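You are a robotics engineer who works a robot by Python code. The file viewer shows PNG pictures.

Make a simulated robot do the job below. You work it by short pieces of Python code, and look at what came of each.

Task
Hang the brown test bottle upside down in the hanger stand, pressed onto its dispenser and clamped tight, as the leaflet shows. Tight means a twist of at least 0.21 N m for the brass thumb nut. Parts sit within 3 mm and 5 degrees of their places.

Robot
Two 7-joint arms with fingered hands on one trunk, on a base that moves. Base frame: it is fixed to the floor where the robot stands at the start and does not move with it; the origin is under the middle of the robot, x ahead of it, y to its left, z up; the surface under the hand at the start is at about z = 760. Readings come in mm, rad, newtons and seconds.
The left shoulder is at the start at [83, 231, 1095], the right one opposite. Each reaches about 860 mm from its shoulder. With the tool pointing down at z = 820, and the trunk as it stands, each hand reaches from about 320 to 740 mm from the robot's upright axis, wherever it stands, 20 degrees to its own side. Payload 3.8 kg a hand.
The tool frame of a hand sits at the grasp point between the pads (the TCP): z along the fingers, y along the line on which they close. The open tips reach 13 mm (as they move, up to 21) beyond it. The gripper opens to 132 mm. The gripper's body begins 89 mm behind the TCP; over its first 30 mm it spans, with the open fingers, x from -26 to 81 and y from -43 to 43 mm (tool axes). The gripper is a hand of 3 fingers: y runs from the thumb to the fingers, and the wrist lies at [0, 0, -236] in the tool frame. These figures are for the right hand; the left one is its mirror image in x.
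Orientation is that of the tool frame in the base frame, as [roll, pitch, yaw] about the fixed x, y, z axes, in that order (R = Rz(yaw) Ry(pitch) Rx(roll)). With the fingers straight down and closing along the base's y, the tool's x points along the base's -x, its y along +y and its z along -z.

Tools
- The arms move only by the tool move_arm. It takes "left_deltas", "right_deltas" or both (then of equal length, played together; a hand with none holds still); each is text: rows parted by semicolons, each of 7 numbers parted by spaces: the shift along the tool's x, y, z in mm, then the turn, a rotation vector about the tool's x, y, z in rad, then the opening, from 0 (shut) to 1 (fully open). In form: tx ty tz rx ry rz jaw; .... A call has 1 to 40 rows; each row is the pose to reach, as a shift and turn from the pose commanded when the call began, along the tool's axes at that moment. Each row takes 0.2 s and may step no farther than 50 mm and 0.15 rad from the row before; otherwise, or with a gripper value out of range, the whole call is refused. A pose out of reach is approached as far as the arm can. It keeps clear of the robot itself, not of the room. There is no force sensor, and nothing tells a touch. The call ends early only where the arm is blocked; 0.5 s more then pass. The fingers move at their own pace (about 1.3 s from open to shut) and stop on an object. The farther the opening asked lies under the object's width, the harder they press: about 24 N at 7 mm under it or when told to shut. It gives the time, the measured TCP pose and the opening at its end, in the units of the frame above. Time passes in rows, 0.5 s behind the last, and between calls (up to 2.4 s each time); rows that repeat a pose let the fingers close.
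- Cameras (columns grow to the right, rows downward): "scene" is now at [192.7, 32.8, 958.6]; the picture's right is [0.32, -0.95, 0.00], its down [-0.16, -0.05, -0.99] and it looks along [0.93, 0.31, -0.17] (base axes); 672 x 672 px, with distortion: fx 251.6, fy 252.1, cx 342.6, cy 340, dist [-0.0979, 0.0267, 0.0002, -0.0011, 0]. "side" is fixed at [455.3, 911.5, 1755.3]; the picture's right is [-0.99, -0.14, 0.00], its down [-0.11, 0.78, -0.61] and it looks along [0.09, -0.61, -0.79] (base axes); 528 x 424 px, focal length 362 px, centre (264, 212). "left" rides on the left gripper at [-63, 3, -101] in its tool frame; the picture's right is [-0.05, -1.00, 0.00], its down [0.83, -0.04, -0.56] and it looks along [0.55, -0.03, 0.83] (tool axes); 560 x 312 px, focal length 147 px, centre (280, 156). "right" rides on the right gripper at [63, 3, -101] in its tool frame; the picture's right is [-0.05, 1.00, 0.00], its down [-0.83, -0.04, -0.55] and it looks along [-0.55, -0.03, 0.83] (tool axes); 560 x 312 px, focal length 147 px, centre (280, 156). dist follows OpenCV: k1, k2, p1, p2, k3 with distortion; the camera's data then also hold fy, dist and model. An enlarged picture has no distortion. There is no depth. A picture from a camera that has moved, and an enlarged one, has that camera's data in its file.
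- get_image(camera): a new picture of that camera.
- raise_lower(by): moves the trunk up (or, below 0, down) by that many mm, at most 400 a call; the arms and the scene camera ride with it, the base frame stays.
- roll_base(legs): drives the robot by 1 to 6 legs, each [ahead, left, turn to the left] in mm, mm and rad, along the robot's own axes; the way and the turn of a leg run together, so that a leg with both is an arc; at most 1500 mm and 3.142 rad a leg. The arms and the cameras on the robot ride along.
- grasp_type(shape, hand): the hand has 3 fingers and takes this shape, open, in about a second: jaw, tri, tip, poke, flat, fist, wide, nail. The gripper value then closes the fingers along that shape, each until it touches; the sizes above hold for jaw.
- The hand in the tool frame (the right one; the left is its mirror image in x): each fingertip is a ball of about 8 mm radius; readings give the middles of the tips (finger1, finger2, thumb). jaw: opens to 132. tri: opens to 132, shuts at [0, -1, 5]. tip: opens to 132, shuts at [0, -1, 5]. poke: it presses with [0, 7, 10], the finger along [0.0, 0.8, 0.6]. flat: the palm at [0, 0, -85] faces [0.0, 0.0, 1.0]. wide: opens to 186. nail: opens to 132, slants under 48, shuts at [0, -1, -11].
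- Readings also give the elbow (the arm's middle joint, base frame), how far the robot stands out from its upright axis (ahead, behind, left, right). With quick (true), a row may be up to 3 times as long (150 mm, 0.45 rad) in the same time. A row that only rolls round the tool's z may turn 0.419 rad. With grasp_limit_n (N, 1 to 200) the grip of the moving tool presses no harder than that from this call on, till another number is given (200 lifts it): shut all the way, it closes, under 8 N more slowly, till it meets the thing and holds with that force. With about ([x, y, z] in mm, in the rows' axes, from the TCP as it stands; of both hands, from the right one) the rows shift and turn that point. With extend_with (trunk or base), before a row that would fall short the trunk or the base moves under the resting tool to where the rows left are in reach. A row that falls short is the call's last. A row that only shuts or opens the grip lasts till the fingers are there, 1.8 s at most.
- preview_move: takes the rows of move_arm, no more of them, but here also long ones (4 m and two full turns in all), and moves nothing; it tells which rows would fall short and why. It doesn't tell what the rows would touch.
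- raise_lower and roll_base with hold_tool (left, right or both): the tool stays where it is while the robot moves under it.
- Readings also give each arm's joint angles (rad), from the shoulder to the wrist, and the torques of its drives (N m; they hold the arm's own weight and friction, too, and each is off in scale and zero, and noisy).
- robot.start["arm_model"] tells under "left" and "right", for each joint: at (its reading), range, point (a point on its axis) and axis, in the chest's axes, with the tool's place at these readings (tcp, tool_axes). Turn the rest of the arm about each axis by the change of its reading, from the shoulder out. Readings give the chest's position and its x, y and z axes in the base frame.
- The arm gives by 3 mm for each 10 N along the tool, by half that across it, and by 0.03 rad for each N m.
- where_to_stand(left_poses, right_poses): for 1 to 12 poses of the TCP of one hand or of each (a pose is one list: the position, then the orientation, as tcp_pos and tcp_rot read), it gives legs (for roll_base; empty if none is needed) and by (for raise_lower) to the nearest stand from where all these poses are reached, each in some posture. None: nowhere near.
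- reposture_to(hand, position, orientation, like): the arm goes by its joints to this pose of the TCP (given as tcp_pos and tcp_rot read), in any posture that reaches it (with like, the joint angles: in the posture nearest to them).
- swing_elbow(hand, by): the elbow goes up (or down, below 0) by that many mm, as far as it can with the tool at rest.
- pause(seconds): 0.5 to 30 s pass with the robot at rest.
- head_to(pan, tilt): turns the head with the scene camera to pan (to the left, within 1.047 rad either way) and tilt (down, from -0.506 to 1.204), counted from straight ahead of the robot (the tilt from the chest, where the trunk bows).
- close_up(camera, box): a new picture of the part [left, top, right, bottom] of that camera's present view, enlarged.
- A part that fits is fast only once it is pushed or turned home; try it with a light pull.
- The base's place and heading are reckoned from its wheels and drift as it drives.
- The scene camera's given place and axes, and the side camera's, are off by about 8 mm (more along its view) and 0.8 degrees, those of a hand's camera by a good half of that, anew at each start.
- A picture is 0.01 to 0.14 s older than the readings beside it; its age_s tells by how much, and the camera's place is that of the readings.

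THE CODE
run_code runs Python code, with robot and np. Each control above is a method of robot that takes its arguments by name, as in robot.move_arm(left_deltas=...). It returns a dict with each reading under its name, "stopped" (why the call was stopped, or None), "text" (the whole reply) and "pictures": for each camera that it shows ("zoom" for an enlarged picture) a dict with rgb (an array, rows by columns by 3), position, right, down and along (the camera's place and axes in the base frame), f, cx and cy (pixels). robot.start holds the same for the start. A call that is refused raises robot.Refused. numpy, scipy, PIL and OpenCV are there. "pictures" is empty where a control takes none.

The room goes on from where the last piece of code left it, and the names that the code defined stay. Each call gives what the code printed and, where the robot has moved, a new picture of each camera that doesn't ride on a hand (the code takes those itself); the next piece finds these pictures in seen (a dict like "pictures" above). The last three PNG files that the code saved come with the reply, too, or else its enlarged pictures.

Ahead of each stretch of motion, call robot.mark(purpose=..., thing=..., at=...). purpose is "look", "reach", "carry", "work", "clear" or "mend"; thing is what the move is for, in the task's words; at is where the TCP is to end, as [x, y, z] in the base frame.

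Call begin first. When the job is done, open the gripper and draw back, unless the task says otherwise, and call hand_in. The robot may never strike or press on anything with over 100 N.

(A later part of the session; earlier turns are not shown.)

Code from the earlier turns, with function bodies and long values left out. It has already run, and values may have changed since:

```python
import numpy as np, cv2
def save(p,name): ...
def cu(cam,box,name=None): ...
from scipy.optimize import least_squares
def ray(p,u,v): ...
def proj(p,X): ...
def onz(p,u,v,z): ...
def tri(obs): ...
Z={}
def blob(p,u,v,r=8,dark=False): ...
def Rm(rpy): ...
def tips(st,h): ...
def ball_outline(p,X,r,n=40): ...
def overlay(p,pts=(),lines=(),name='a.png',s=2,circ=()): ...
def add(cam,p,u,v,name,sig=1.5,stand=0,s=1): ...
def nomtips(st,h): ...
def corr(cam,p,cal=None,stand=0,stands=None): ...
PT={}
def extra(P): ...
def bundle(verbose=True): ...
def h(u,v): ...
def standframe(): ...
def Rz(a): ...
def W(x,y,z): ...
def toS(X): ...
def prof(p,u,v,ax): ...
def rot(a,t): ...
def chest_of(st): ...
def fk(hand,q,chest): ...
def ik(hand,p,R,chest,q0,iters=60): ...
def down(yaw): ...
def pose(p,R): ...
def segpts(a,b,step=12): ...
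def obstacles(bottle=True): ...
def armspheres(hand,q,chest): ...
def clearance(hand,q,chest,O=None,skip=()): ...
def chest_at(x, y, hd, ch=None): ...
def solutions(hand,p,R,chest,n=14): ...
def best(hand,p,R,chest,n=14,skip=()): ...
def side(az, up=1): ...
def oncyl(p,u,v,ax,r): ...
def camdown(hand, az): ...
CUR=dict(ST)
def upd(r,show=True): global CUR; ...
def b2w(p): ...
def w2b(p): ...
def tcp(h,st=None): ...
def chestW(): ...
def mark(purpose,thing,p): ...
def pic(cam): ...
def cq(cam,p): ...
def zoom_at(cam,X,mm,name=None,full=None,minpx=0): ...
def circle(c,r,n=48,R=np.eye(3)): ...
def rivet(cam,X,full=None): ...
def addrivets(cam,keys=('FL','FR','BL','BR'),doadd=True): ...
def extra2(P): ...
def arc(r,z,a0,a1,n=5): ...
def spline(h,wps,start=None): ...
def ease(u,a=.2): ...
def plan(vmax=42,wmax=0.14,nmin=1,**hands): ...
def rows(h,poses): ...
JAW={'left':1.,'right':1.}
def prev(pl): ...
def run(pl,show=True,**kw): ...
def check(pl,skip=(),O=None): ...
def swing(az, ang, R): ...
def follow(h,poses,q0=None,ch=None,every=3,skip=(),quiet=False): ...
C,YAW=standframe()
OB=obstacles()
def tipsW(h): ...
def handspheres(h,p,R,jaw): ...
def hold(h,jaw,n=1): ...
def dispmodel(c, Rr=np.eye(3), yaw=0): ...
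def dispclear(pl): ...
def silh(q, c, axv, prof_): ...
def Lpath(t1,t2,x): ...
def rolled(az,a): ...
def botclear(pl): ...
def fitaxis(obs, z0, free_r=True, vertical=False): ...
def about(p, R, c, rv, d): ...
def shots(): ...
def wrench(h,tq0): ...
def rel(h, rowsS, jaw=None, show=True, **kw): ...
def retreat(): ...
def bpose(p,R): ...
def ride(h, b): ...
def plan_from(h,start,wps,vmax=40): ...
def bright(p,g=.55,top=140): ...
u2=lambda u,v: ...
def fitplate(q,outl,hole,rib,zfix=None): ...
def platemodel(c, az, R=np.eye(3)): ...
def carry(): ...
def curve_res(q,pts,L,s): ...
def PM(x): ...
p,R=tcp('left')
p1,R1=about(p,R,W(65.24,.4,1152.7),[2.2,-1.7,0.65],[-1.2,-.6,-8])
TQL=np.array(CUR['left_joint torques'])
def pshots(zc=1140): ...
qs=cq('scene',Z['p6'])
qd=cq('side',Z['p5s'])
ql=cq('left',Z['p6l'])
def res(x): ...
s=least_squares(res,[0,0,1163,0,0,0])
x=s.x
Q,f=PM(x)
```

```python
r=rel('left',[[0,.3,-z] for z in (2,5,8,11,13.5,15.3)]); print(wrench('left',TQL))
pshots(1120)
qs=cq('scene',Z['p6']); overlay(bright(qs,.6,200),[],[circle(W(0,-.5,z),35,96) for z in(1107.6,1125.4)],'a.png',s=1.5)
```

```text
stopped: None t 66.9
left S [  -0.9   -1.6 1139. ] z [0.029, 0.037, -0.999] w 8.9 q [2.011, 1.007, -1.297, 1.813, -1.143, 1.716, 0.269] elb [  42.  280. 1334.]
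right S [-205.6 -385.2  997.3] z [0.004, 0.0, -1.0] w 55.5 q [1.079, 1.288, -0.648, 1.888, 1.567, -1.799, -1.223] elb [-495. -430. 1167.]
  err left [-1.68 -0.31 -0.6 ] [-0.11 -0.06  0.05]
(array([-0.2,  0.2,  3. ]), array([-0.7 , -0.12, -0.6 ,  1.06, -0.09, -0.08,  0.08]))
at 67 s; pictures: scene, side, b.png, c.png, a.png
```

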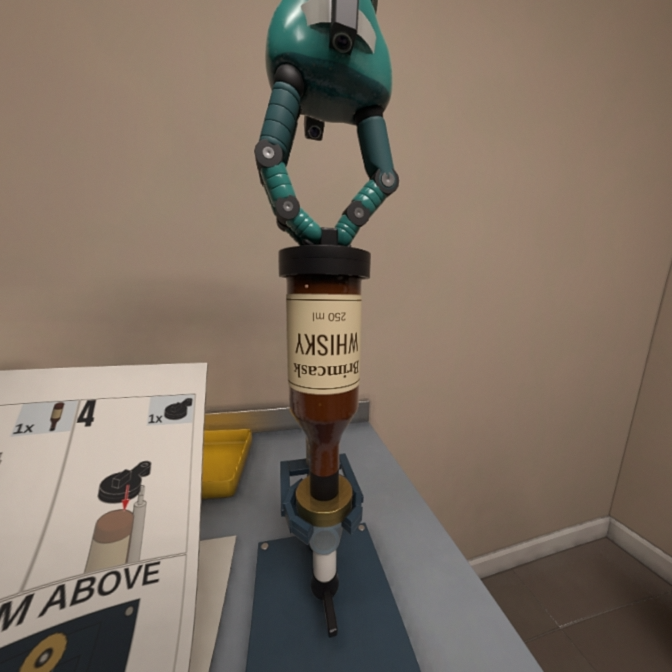

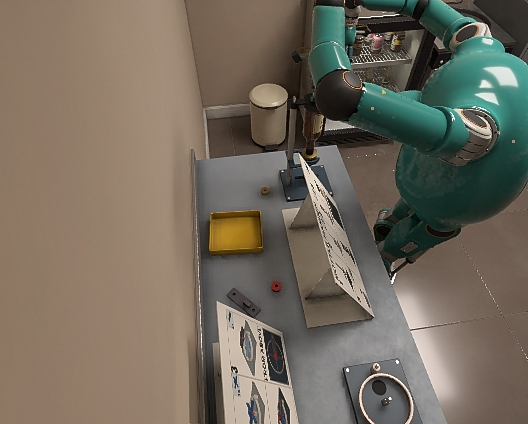

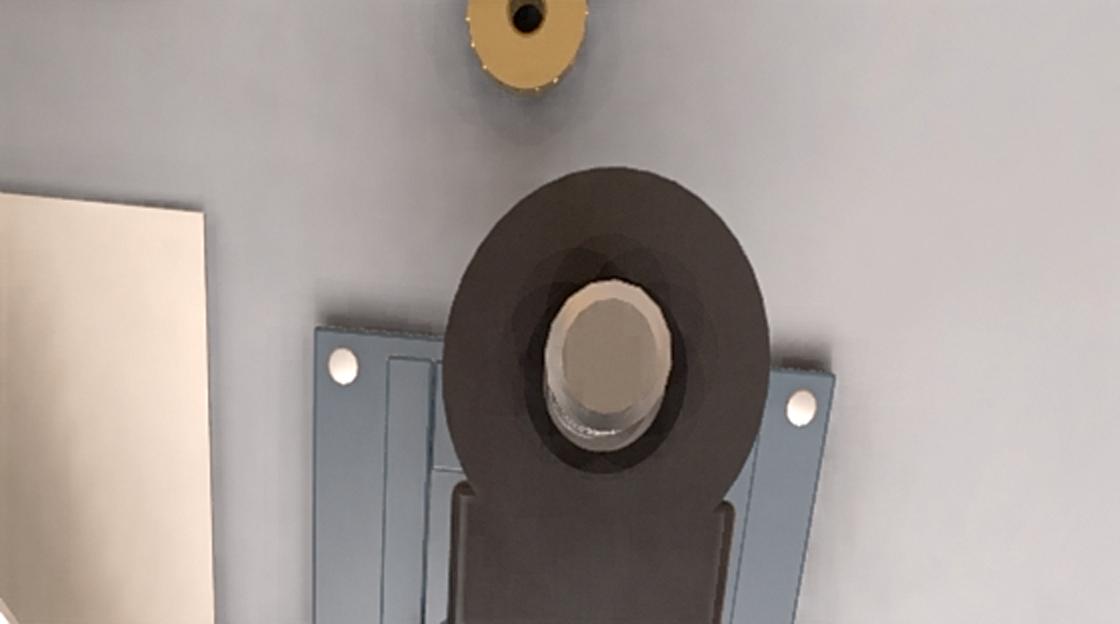

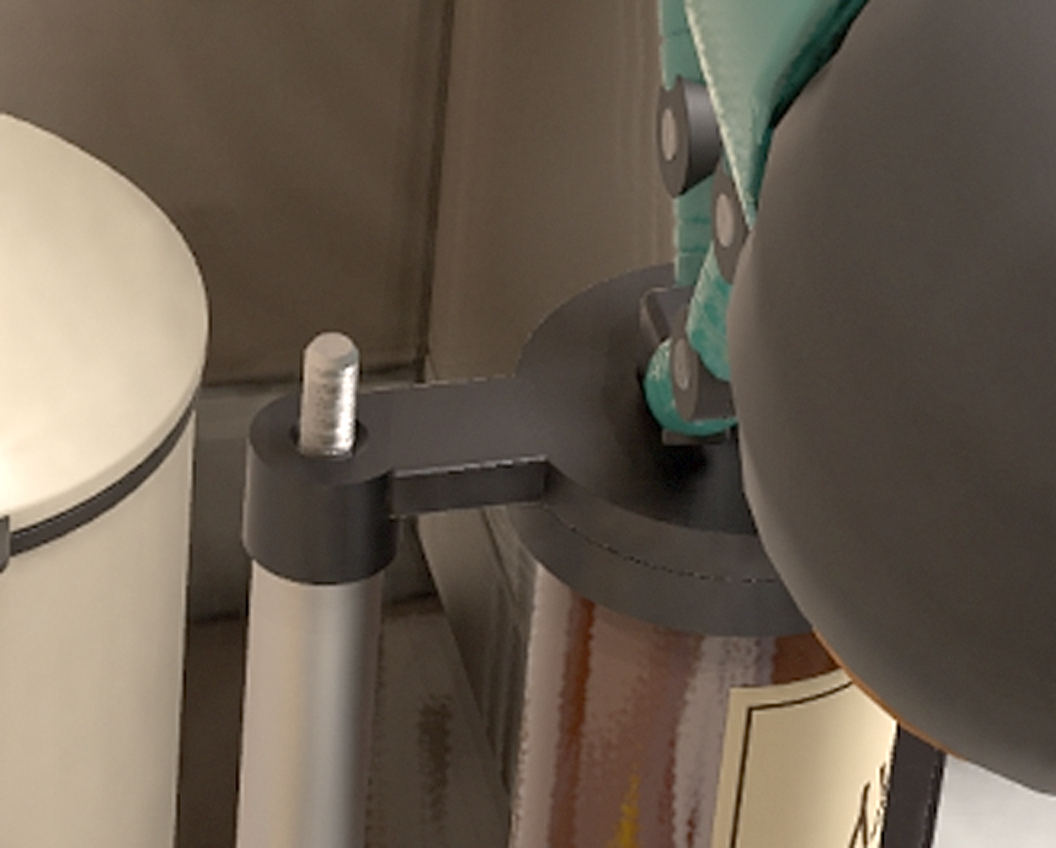

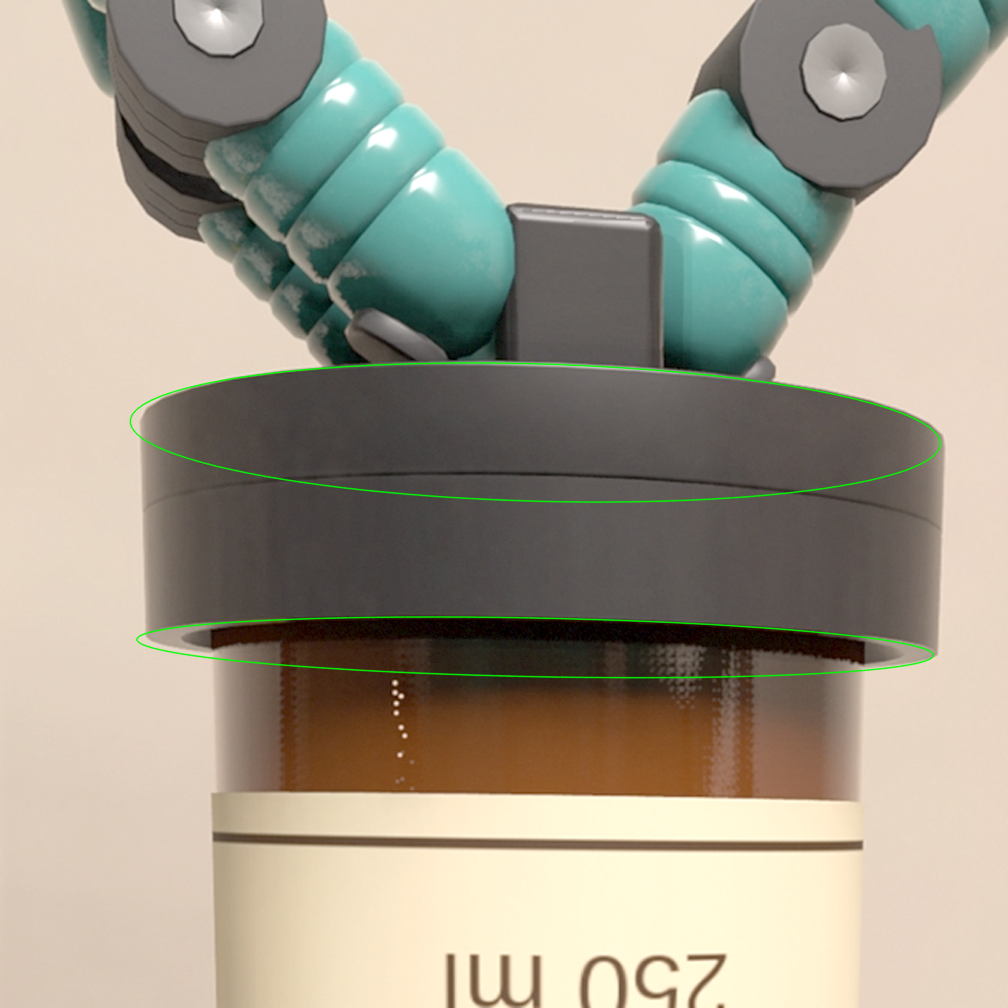

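```python
OB['plate']=(np.vstack([circle(W(0,0,z),28,16) for z in(1114,1120)]+[np.array([W(x,0,1118) for x in range(30,70,6)]),np.array([W(x,0,1135) for x in range(-10,11,5)])]),9)
OB['rib2']=(np.array([W(x,y,z) for y in(150,) for z in np.linspace(765,985,14) for x in np.linspace(-84+150*(z-762)/263,100-50*(z-762)/263,6)]),2)
nz=PT['nut']*[1,1,0]; ch=chestW()
for az in (0,60):
    RN=camdown('left',az); JAW['left']=.25
    p,R=tcp('left')
    pl=plan(left=[(p+[0,0,35],R,.25),(W(70,25,1190),camdown('left',az*.3),.33),(W(160,25,1120),camdown('left',az*.7),.38),(nz+[0,0,950],RN,.38),(nz+[0,0,777],RN,.38)]); JAW['left']=0
    print('az',az); check(pl); q,ok=follow('left',pl['left'],every=2,skip=('leaf2','neck')); r=prev(pl)
```

```text
az 0
left {'post': (33, 5), 'leaf': (71, 12), 'fork': (27, 21), 'bottle': (11, 0), 'leaf2': (442, 20), 'neck': (90, 21), 'plate': (0, 0), 'rib2': (77, 20), 'table': (2, 21)}
0 True [ 2.02  1.01 -1.29  1.81 -1.14  1.72  0.27] [  41.  281. 1335.] {'post': 85, 'leaf': 221, 'fork': 303, 'bottle': 87, 'plate': 68, 'rib2': 270, 'self': 233}
2 True [ 2.06  1.   -1.28  1.75 -1.1   1.78  0.25] [  35.  279. 1347.] {'post': 111, 'leaf': 247, 'fork': 332, 'bottle': 116, 'plate': 97, 'rib2': 296, 'self': 243}
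4 True [ 2.04  1.07 -1.26  1.64 -1.12  1.82  0.07] [  38.  303. 1341.] {'post': 113, 'leaf': 243, 'fork': 347, 'bottle': 137, 'plate': 117, 'rib2': 296, 'self': 257}
6 True [ 1.98  1.08 -1.29  1.46 -1.2   1.83 -0.14] [  44.  305. 1326.] {'post': 108, 'leaf': 232, 'fork': 335, 'bottle': 151, 'plate': 125, 'rib2': 285, 'self': 257}
8 True [ 1.88  1.05 -1.33  1.36 -1.29  1.75 -0.27] [  54.  298. 1300.] {'post': 88, 'leaf': 200, 'fork': 294, 'bottle': 142, 'plate': 101, 'rib2': 253, 'self': 254}
10 True [ 1.79  1.06 -1.35  1.45 -1.33  1.64 -0.24] [  61.  305. 1276.] {'post': 54, 'leaf': 154, 'fork': 239, 'bottle': 109, 'plate': 62, 'rib2': 208, 'self': 254}
12 True [ 1.69  1.04 -1.39  1.51 -1.4   1.52 -0.2 ] [  67.  307. 1247.] {'post': 42, 'leaf': 107, 'fork': 173, 'bottle': 86, 'plate': 41, 'rib2': 160, 'self': 252}
14 True [ 1.59  1.01 -1.43  1.51 -1.47  1.4  -0.19] [  71.  303. 1216.] {'post': 40, 'leaf': 82, 'fork': 112, 'bottle': 84, 'plate': 40, 'rib2': 128, 'self': 248}
16 True [ 1.5   0.95 -1.47  1.47 -1.54  1.3  -0.19] [  72.  296. 1184.] {'post': 38, 'leaf': 75, 'fork': 60, 'bottle': 81, 'plate': 38, 'rib2': 116, 'self': 242}
18 True [ 1.42  0.89 -1.51  1.4  -1.59  1.21 -0.2 ] [  70.  286. 1153.] {'post': 38, 'leaf': 37, 'fork': 32, 'bottle': 80, 'plate': 58, 'rib2': 78, 'self': 234}
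20 True [ 1.38  0.85 -1.52  1.35 -1.62  1.16 -0.21] [  67.  280. 1136.] {'post': 38, 'leaf': 21, 'fork': 31, 'bottle': 80, 'plate': 74, 'rib2': 57, 'self': 228}
21 True [ 1.37  0.84 -1.52  1.34 -1.62  1.16 -0.22] [  67.  279. 1134.] {'post': 38, 'leaf': 19, 'fork': 31, 'bottle': 80, 'plate': 76, 'rib2': 55, 'self': 228}
22 rows: every row is in reach
left 
az 60
left {'post': (30, 20), 'leaf': (56, 12), 'fork': (9, 16), 'bottle': (12, 0), 'leaf2': (433, 19), 'neck': (75, 15), 'plate': (1, 0), 'rib2': (81, 20), 'table': (2, 20)}
0 True [ 2.02  1.01 -1.29  1.8  -1.14  1.72  0.27] [  40.  281. 1335.] {'post': 86, 'leaf': 221, 'fork': 304, 'bottle': 88, 'plate': 69, 'rib2': 271, 'self': 234}
2 True [ 2.07  1.   -1.28  1.74 -1.1   1.78  0.26] [  34.  279. 1348.] {'post': 113, 'leaf': 248, 'fork': 335, 'bottle': 118, 'plate': 99, 'rib2': 297, 'self': 245}
4 True [ 2.06  1.08 -1.3   1.64 -1.11  1.81  0.29] [  35.  304. 1346.] {'post': 114, 'leaf': 245, 'fork': 347, 'bottle': 137, 'plate': 117, 'rib2': 297, 'self': 257}
6 True [ 2.03  1.09 -1.35  1.49 -1.16  1.8   0.31] [  40.  308. 1337.] {'post': 111, 'leaf': 236, 'fork': 340, 'bottle': 151, 'plate': 128, 'rib2': 289, 'self': 258}
8 True [ 1.95  1.06 -1.41  1.36 -1.23  1.73  0.38] [  49.  299. 1316.] {'post': 95, 'leaf': 209, 'fork': 305, 'bottle': 147, 'plate': 108, 'rib2': 262, 'self': 255}
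10 True [ 1.87  1.07 -1.45  1.43 -1.27  1.62  0.56] [  56.  304. 1295.] {'post': 60, 'leaf': 163, 'fork': 251, 'bottle': 115, 'plate': 69, 'rib2': 217, 'self': 255}
12 True [ 1.76  1.05 -1.5   1.51 -1.34  1.46  0.75] [  64.  305. 1263.] {'post': 42, 'leaf': 107, 'fork': 174, 'bottle': 86, 'plate': 41, 'rib2': 161, 'self': 253}
14 True [ 1.65  1.   -1.55  1.51 -1.42  1.32  0.85] [  70.  298. 1228.] {'post': 40, 'leaf': 81, 'fork': 103, 'bottle': 84, 'plate': 39, 'rib2': 125, 'self': 248}
16 True [ 1.54  0.93 -1.6   1.45 -1.5   1.2   0.85] [  72.  288. 1190.] {'post': 38, 'leaf': 65, 'fork': 48, 'bottle': 80, 'plate': 42, 'rib2': 110, 'self': 240}
18 True [ 1.46  0.87 -1.62  1.38 -1.54  1.12  0.84] [  70.  277. 1159.] {'post': 38, 'leaf': 32, 'fork': 31, 'bottle': 80, 'plate': 64, 'rib2': 73, 'self': 232}
20 True [ 1.44  0.84 -1.63  1.34 -1.55  1.1   0.83] [  68.  273. 1148.] {'post': 38, 'leaf': 22, 'fork': 31, 'bottle': 79, 'plate': 74, 'rib2': 61, 'self': 228}
21 rows: every row is in reach
left
at 67 s; pictures: scene, side
```

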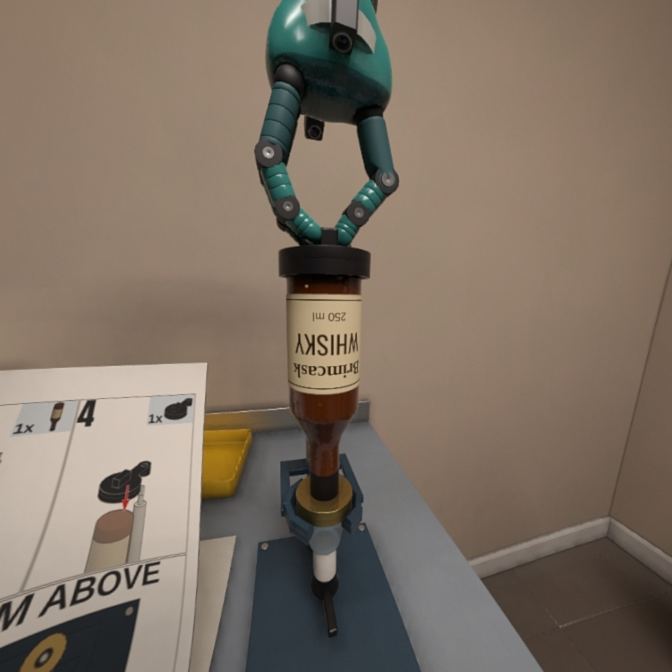

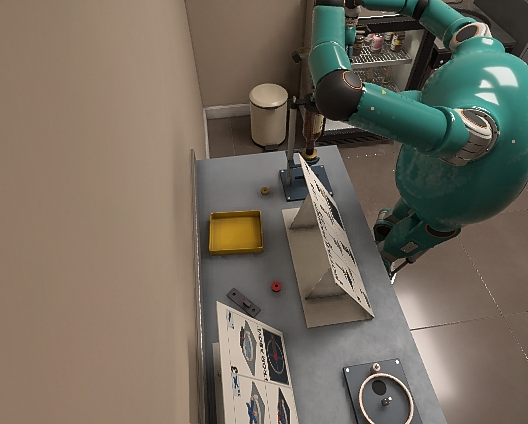

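```python
RN=camdown('left',15); nz=PT['nut']*[1,1,0]
mark('clear','clamp plate',W(0,0,1180))
r=run(hold('left',.25),show=False)
p,R=tcp('left')
pl=plan(left=[(p+[0,0,35],R,.25),(W(70,22,1192),camdown('left',4),.3),(W(165,24,1125),camdown('left',10),.36),(nz+Rz(YAW)@[4,0,890],RN,.38)])
check(pl); mark('reach','brass thumb nut',nz+[0,0,778]); r=run(pl)
q0=np.array(CUR['left_joint angles']); print(clearance('left',q0,chestW()))
qq,ok=follow('left',plan(left=[(nz+[0,0,778],RN,.38)])['left'],every=10,skip=('leaf2','neck'))
for q in sorted(solutions('left',nz+[0,0,778],RN,chestW(),60),key=lambda q:q[0]):
    if q[4]<0 and q[1]>0.3: print(q.round(2),toS(fk('left',q,chestW())[2][3]).round(),clearance('left',q,chestW(),skip=('leaf2','neck','fork','rib2')))
Z['n1']=zoom_at('left',PT['nut'],40); overlay(cq('left',Z['n1']),[PT['nut']],[circle(PT['nut'],15)],'a.png')
z=zoom_at('side',W(30,0,1125),65); overlay(bright(cq('side',z),.7,200),[PT['stud']],[],'b.png')
```

```text
left {'post': (34, 4), 'leaf': (66, 12), 'fork': (45, 16), 'bottle': (14, 0), 'leaf2': (451, 16), 'neck': (95, 16), 'plate': (3, 0), 'rib2': (88, 16), 'table': (115, 16)}
stopped: None t 72.2
left S [157.9  18.8 888.7] z [-0.003, -0.001, -1.0] w 50.1 q [1.546, 0.969, -1.482, 1.473, -1.499, 1.321, 0.056] elb [  70.  294. 1198.]
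right S [-205.5 -385.3  997.4] z [0.004, 0.0, -1.0] w 55.5 q [1.08, 1.29, -0.644, 1.892, 1.569, -1.801, -1.222] elb [-495. -433. 1163.]
  err left [-0.13 -1.14 -1.3 ] [-0.07  0.16 -0.33]
{'post': 44, 'leaf': 85, 'fork': 80, 'bottle': 90, 'leaf2': 333, 'neck': 99, 'plate': 44, 'rib2': 122, 'self': 244}
0 True [ 1.49  0.93 -1.51  1.45 -1.54  1.26  0.06] [  74.  292. 1179.] {'post': 41, 'leaf': 66, 'fork': 53, 'bottle': 83, 'plate': 43, 'rib2': 110, 'self': 240}
2 True [ 1.39  0.85 -1.55  1.35 -1.61  1.15  0.05] [  69.  279. 1138.] {'post': 38, 'leaf': 21, 'fork': 31, 'bottle': 80, 'plate': 75, 'rib2': 58, 'self': 228}
[ 0.92  0.61 -0.65  1.34 -2.23  1.66 -0.13] [  18.  286. 1005.] {'post': 35, 'leaf': -41, 'bottle': 74, 'plate': 83, 'self': 196}
[ 0.93  0.62 -0.67  1.34 -2.21  1.65 -0.12] [  20.  287. 1008.] {'post': 35, 'leaf': -43, 'bottle': 74, 'plate': 83, 'self': 198}
[ 1.18  0.81 -1.17  1.35 -1.84  1.36  0.02] [  57.  294. 1084.] {'post': 38, 'leaf': -3, 'bottle': 79, 'plate': 80, 'self': 222}
[ 1.37  0.85 -1.51  1.35 -1.63  1.17  0.05] [  68.  281. 1132.] {'post': 38, 'leaf': 19, 'bottle': 80, 'plate': 76, 'self': 228}
[ 1.44  0.85 -1.64  1.35 -1.55  1.09  0.05] [  71.  273. 1151.] {'post': 38, 'leaf': 24, 'bottle': 80, 'plate': 73, 'self': 229}
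[ 1.54  0.83 -1.8   1.35 -1.44  1.    0.05] [  71.  260. 1172.] {'post': 38, 'leaf': 28, 'bottle': 79, 'plate': 69, 'self': 228}
[ 1.9   0.59 -2.54  1.34 -0.66  0.59 -0.28] [  44.  170. 1248.] {'post': 30, 'leaf': 46, 'bottle': 63, 'plate': 37, 'self': 203}
[ 1.9   0.58 -2.54  1.34 -0.65  0.59 -0.28] [  43.  169. 1249.] {'post': 30, 'leaf': 46, 'bottle': 63, 'plate': 37, 'self': 202}
at 72 s; pictures: scene, side, a.png, b.png
```

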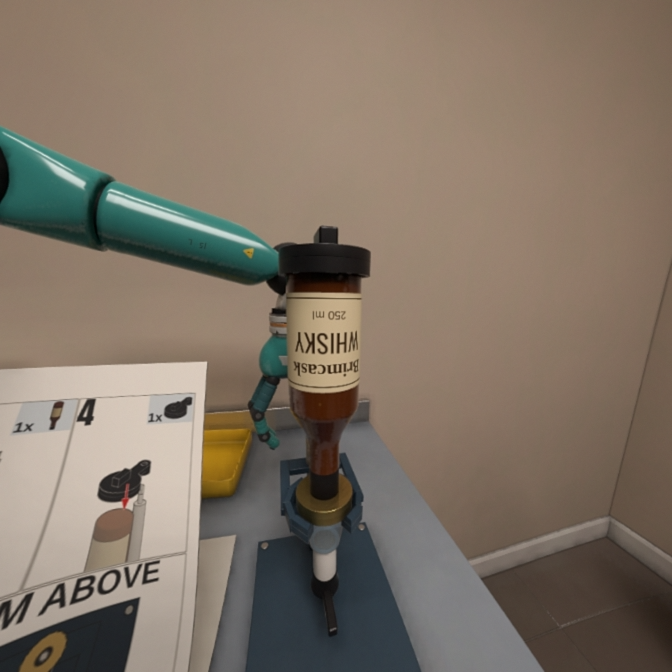

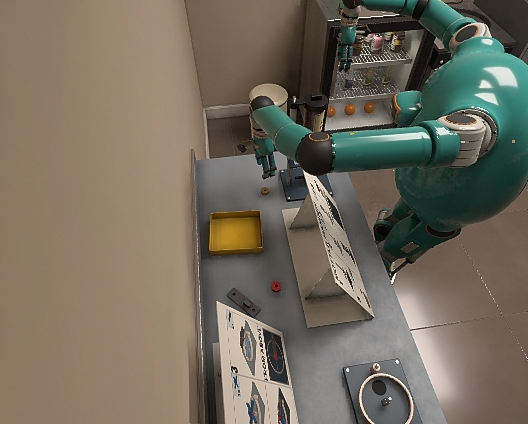

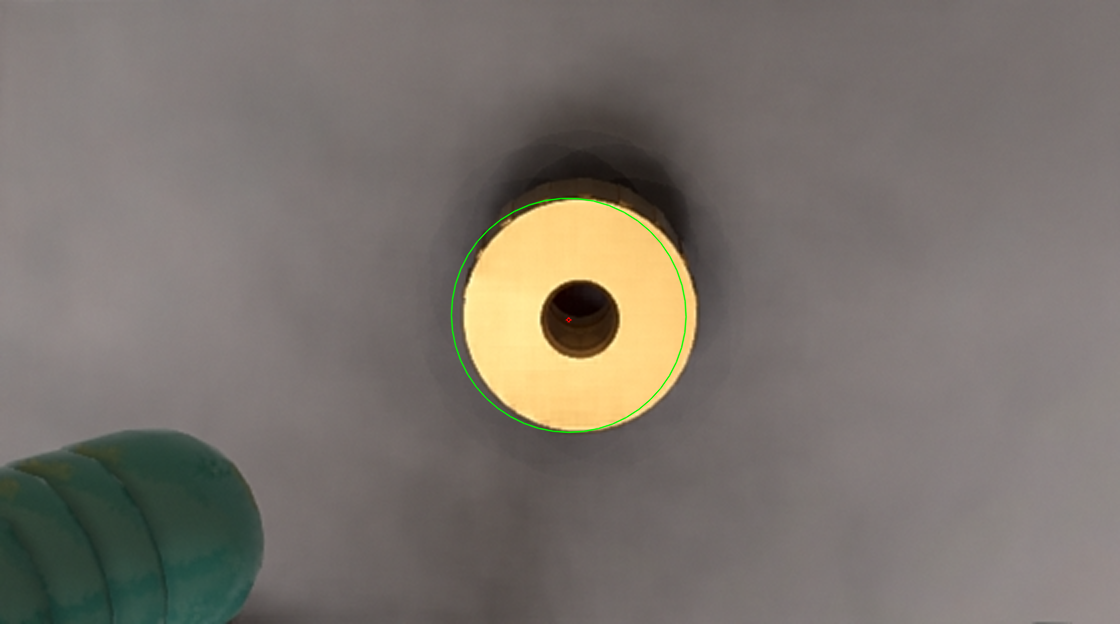

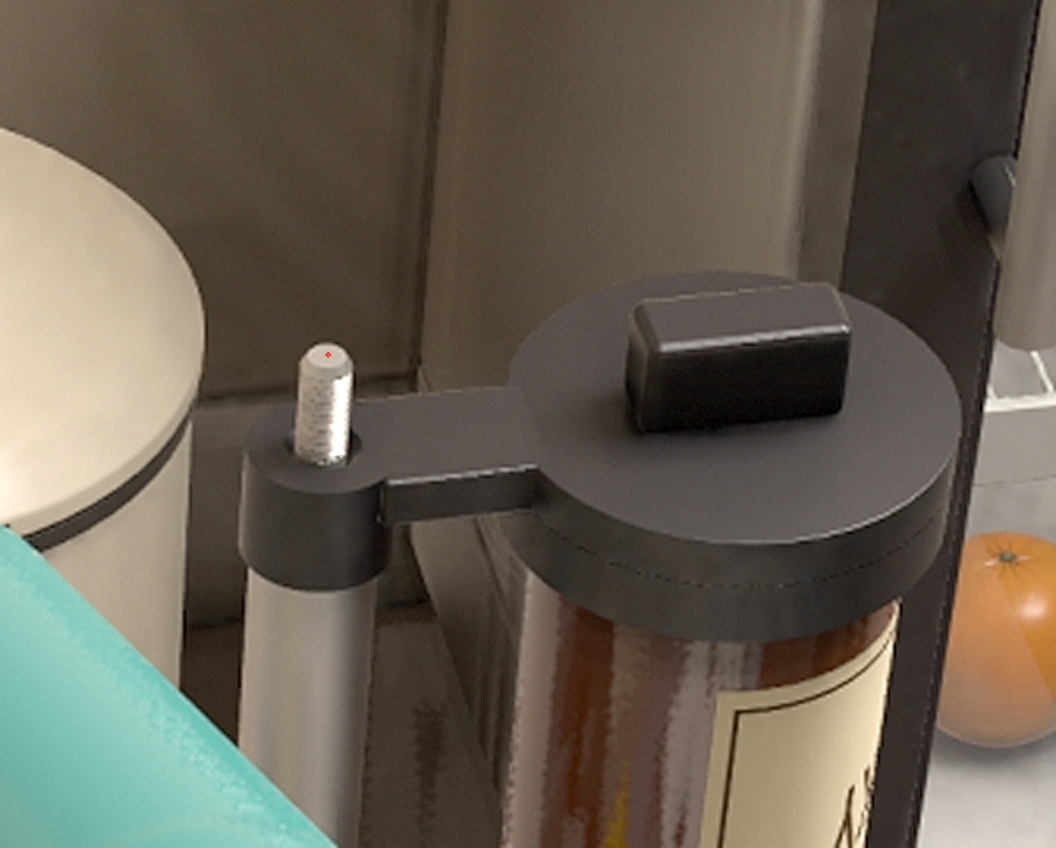

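```python
g=nz-RN[:,1]*0.8
pl=plan(left=[(g+[0,0,810],RN,.38),(g+[0,0,779],RN,.36)],vmax=22); r=run(pl); print(CUR['left_fingertips'],CUR['left_joint torques'],clearance('left',CUR['left_joint angles'],chestW()))
TQL=np.array(CUR['left_joint torques']); T=tipsW('left')
NB=[190,110,370,210]
z=cu('left',NB); Z['n2']=z; overlay(cq('left',z),list(T)+[PT['nut']],[circle(PT['nut'],15)],'a.png',circ=[(t,8) for t in T])
z=zoom_at('scene',PT['nut'],55); overlay(cq('scene',z),T,[circle(PT['nut'],15)],'b.png',s=1,circ=[(t,8) for t in T])
z=zoom_at('side',PT['nut'],55); overlay(cq('side',z),T,[circle(PT['nut'],15)],'c.png',s=2,circ=[(t,8) for t in T])
```

```text
stopped: None t 74.0
left S [155.9  19.4 779.6] z [0.003, 0.001, -1.0] w 46.1 q [1.388, 0.85, -1.534, 1.353, -1.616, 1.157, 0.054] elb [  67.  281. 1138.]
right S [-205.6 -385.2  997.4] z [0.004, 0.0, -1.0] w 55.5 q [1.08, 1.29, -0.644, 1.892, 1.569, -1.801, -1.222] elb [-495. -433. 1163.]
  err left [1.66 0.25 0.6 ] [ 0.08 -0.16  0.08]
[[-12.2, 31.1, 4.6], [11.8, 30.9, 5.4], [-0.8, -32.0, 4.9]] [15.52, 6.56, 6.07, 0.23, -0.02, -0.02, 0.0] {'post': 39, 'leaf': 23, 'fork': 33, 'bottle': 81, 'leaf2': 323, 'neck': 93, 'plate': 74, 'rib2': 60, 'self': 229}
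at 74 s; pictures: scene, side, a.png, b.png, c.png
```

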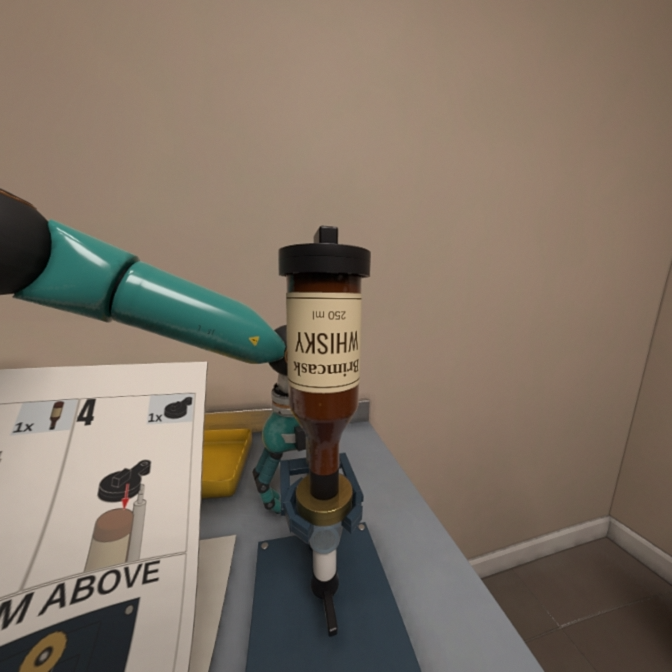

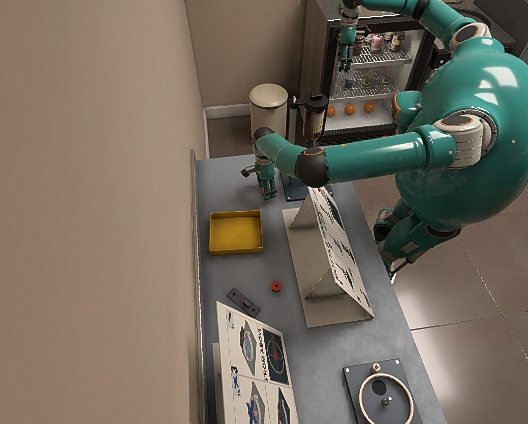

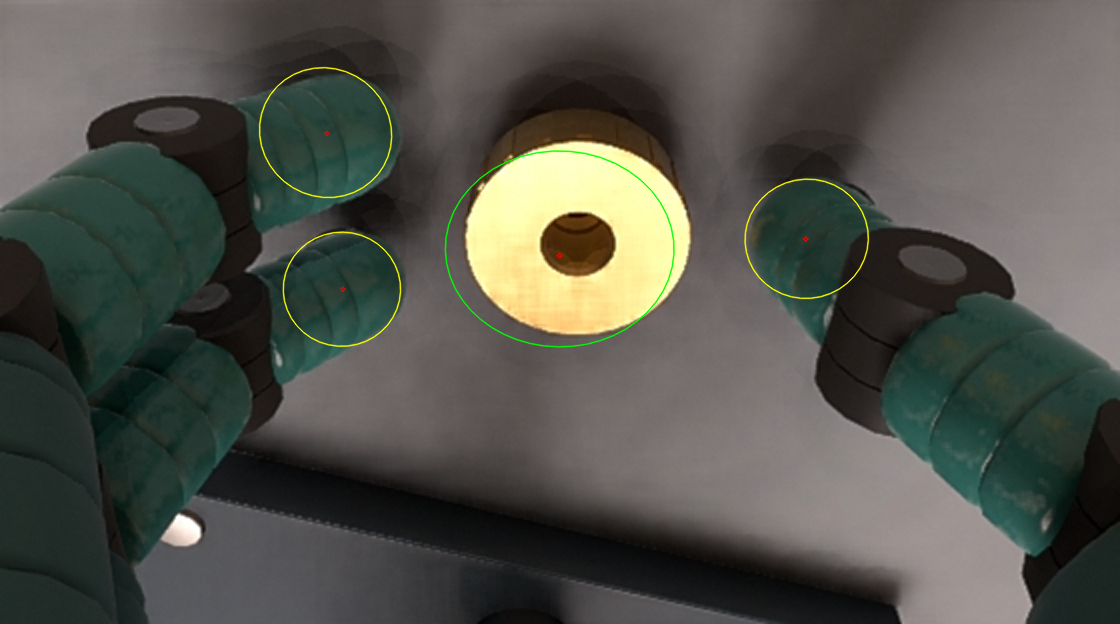

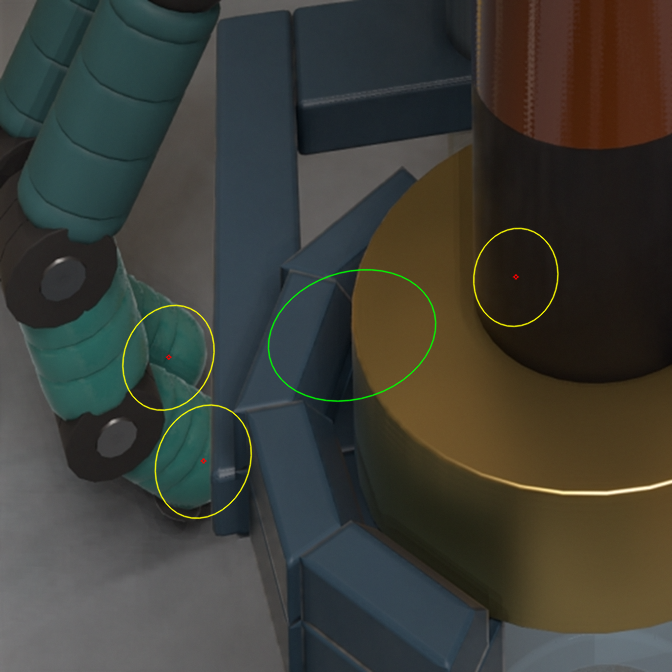

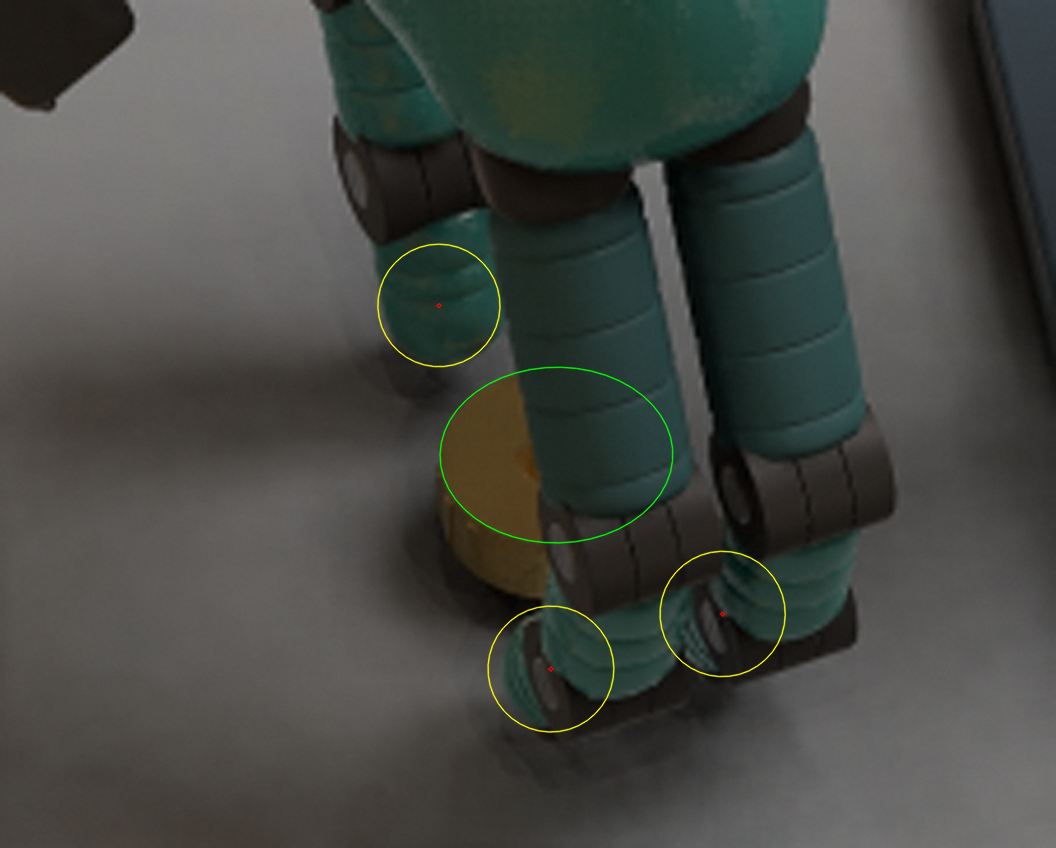

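```python
def toolcam(z):  # left camera picture with its pose in the tool frame (nominal mount + fitted offset)
    q=dict(z); a=np.array([0.5554,-0.0285,0.8311]); r_=np.array([-0.0515,-0.9987,0.0]); r_-=a*(r_@a); r_/=np.linalg.norm(r_)
    q['position']=np.array([-63,3,-101.]); q['along']=a/np.linalg.norm(a); q['right']=r_; q['down']=np.cross(q['along'],r_); return corr('left',q)
def brassedge(z):
    im=z['rgb'].astype(int); m=((im[...,0]>200)&(im[...,1]>170)&(im[...,0]-im[...,2]>25)|(im.min(2)>235)).astype(np.uint8)
    cs,_=cv2.findContours(m,cv2.RETR_EXTERNAL,cv2.CHAIN_APPROX_NONE); return max(cs,key=cv2.contourArea)[:,0,:].astype(float)
q=toolcam(Z['n2']); E=brassedge(Z['n2'])[::4]
s=least_squares(lambda x:curve_res(q,E,circle(x,15,120),1),[0,0,2.],loss='soft_l1',f_scale=.2); print('nut top in tool',s.x,np.abs(s.fun).mean())
q1=toolcam(Z['n1']); E=brassedge(Z['n1'])[::4]
s=least_squares(lambda x:curve_res(q1,E,circle(x,15,120),1),[0,0,110.],loss='soft_l1',f_scale=.2); print('from hover',s.x,np.abs(s.fun).mean())
Tt=np.array([[-12,31,5],[12,31,5],[0,-32,4.3]]); overlay(q,Tt,[circle([0,0,1.],15)],'a.png',circ=[(t,8) for t in Tt])
z=zoom_at('scene',tipsW('left')[1],22); overlay(bright(cq('scene',z),.7,200),[],[circle(tipsW('left')[1]*[1,1,0]+[0,0,762],8)],'b.png',s=1)
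```

```text
nut top in tool [ 2.26 -2.09  3.27] 0.07828257716733336
from hover [  5.11  -0.41 114.2 ] 0.057804626981949624
at 74 s; pictures: a.png, b.png
```

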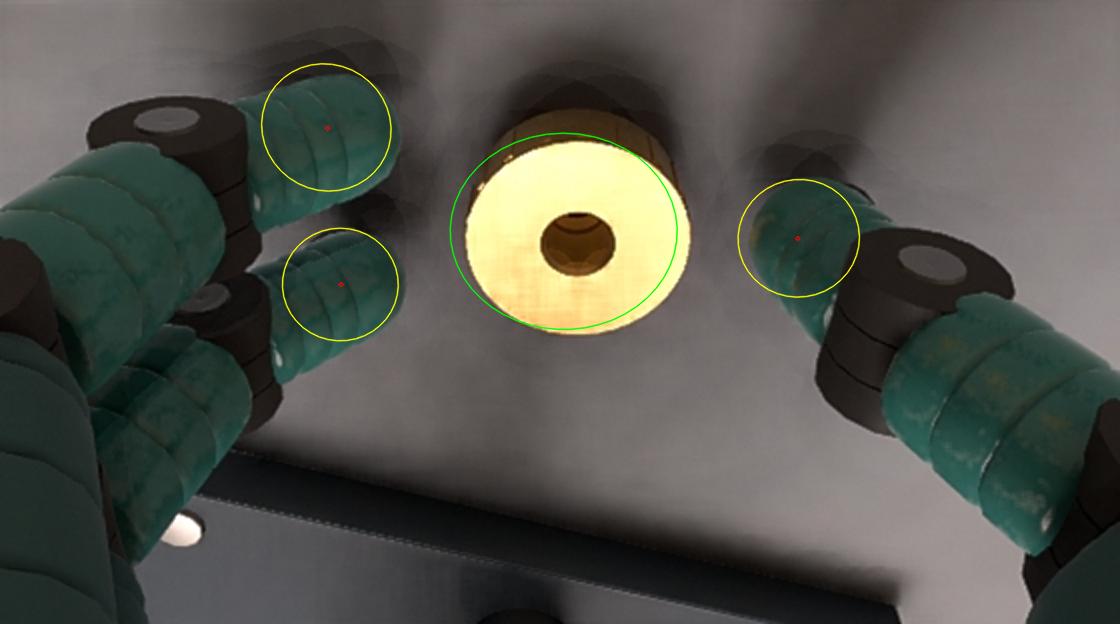

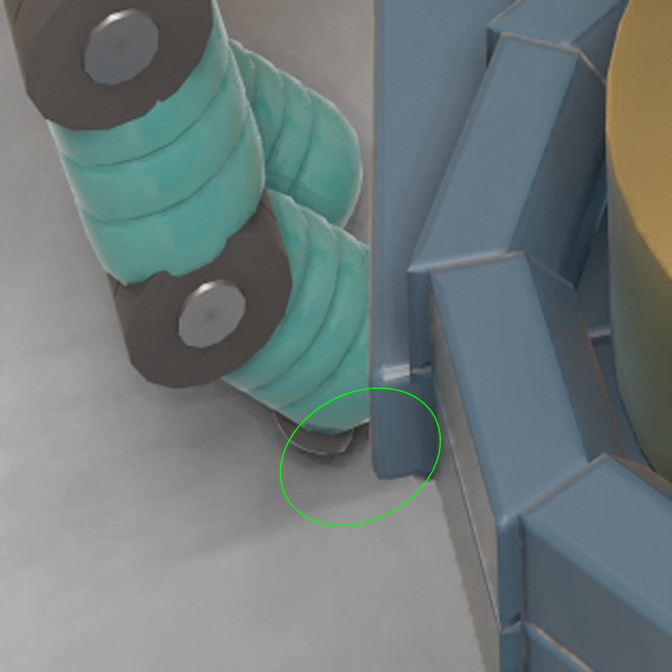

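```python
p,R=tcp('left'); p1=p+R@[0.4,-0.8,1.3]
r=run({'left':[(p1,R,.34),(p1,R,0.0)]},grasp_limit_n=16); print(CUR['left_fingertips'],CUR['left_grip_width'],wrench('left',TQL))
z=cu('left',NB); Z['n3']=z; q=toolcam(z); overlay(q,[],[circle([0,0,0.3],14.8)],'a.png')
```

```text
stopped: None t 75.7
left S [154.2  19.2 777.8] z [0.005, 0.002, -1.0] w 22.2 q [1.386, 0.848, -1.534, 1.351, -1.618, 1.155, 0.054] elb [  67.  278. 1136.]
right S [-205.5 -385.2  997.1] z [0.004, 0.002, -1.0] w 55.5 q [1.08, 1.29, -0.644, 1.892, 1.569, -1.801, -1.222] elb [-495. -433. 1163.]
  err left [-1.56  0.67 -0.5 ] [ 0.03 -0.11  0.11]
[[-12.1, 18.4, 5.0], [12.2, 20.2, 4.8], [-0.1, -18.9, 3.6]] 22.2 (array([ 0.1, -0.1, -0.1]), array([ 0.07, -0.35,  0.12, -0.25,  0.03,  0.03, -0.01]))
at 76 s; pictures: scene, side, a.png
```

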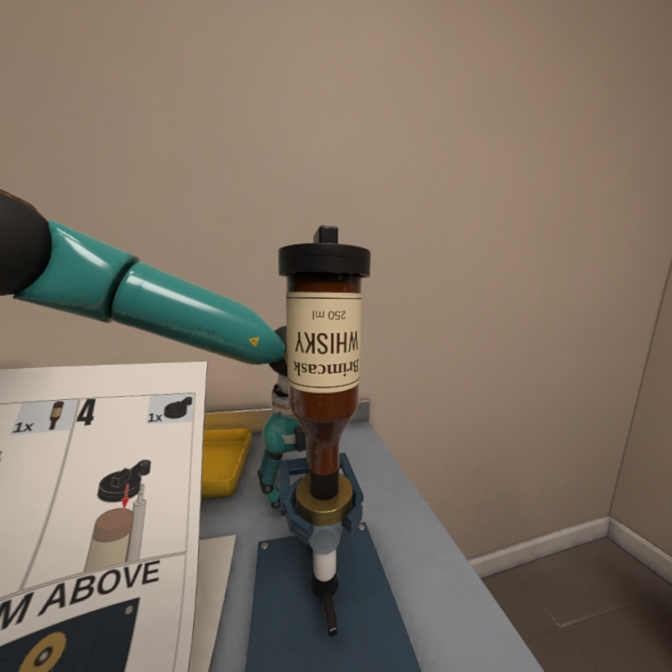

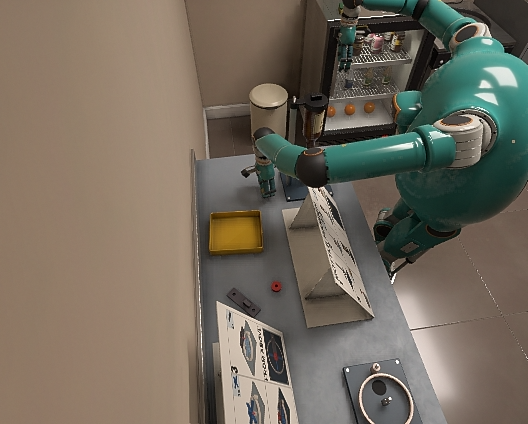

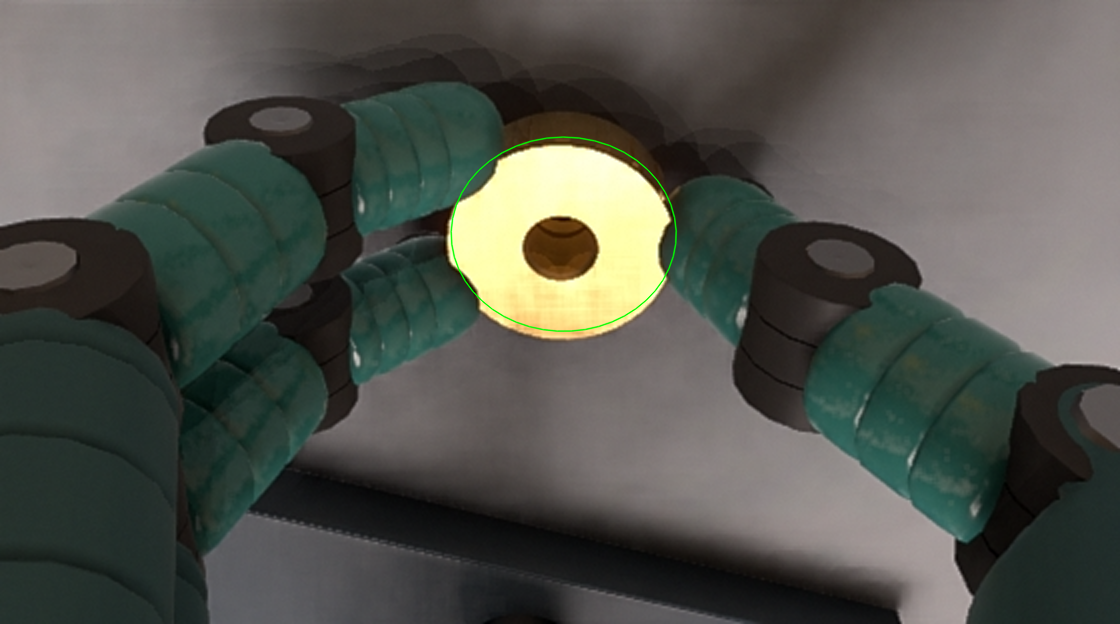

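```python
p,R=tcp('left')
pl=plan(left=[(p+[0,0,70],RN,0),(W(160,35,980),camdown('left',45),0),(W(150,72,1102),camdown('left',95),0)],vmax=36)
check(pl); follow('left',pl['left'],every=4,skip=('leaf2','neck'))
mark('carry','brass thumb nut',W(64,0,1158)); r=run(pl); print(CUR['left_fingertips'])
p,R=tcp('left')
z=cu('left',NB); Z['n4']=z; q=toolcam(z); overlay(q,[],[circle([0,0,0.3],14.8)],'a.png')
z=zoom_at('scene',p-[0,0,8],30); Z['n4c']=z; overlay(cq('scene',z),[],[circle(p-[0,0,d],r_) for d,r_ in((.3,14.8),(12.3,14.8))],'b.png',s=1.5)
z=zoom_at('side',p-[0,0,8],40); Z['n4s']=z; overlay(cq('side',z),[],[circle(p-[0,0,d],r_) for d,r_ in((.3,14.8),(12.3,14.8))],'c.png',s=2)
```

```text
left {'post': (36, 1), 'leaf': (70, 7), 'fork': (32, 0), 'bottle': (81, 3), 'leaf2': (443, 9), 'neck': (89, 0), 'plate': (41, 3), 'rib2': (97, 0), 'table': (9, 0)}
0 True [ 1.39  0.85 -1.53  1.37 -1.62  1.16  0.07] [  70.  280. 1140.] {'post': 37, 'leaf': 23, 'fork': 31, 'bottle': 79, 'plate': 71, 'rib2': 61, 'self': 229}
4 True [ 1.56  0.99 -1.47  1.51 -1.5   1.34  0.27] [  74.  302. 1203.] {'post': 40, 'leaf': 80, 'fork': 86, 'bottle': 86, 'plate': 41, 'rib2': 119, 'self': 246}
8 True [ 1.71  1.1  -1.42  1.54 -1.38  1.5   0.7 ] [  67.  323. 1255.] {'post': 53, 'leaf': 103, 'fork': 179, 'bottle': 96, 'plate': 52, 'rib2': 155, 'self': 258}
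12 True [ 1.83  1.17 -1.4   1.55 -1.29  1.62  1.14] [  57.  340. 1290.] {'post': 69, 'leaf': 147, 'fork': 246, 'bottle': 119, 'plate': 76, 'rib2': 198, 'self': 265}
16 True [ 1.88  1.22 -1.41  1.58 -1.25  1.66  1.41] [  51.  352. 1303.] {'post': 84, 'leaf': 164, 'fork': 271, 'bottle': 132, 'plate': 94, 'rib2': 213, 'self': 268}
stopped: None t 79.6
left S [ 152.    71.5 1103.5] z [-0.003, 0.003, -1.0] w 21.4 q [1.894, 1.213, -1.422, 1.557, -1.237, 1.662, 1.398] elb [  50.  347. 1303.]
right S [-205.5 -385.2  997.2] z [0.004, 0.002, -1.0] w 55.5 q [1.08, 1.292, -0.644, 1.892, 1.569, -1.801, -1.222] elb [-495. -433. 1163.]
  err left [ 1.99 -0.54  1.5 ] [0.16 0.16 0.06]
[[-12.1, 17.3, 5.1], [12.0, 19.3, 5.0], [-0.1, -18.9, 3.6]]
at 80 s; pictures: scene, side, a.png, b.png, c.png
```

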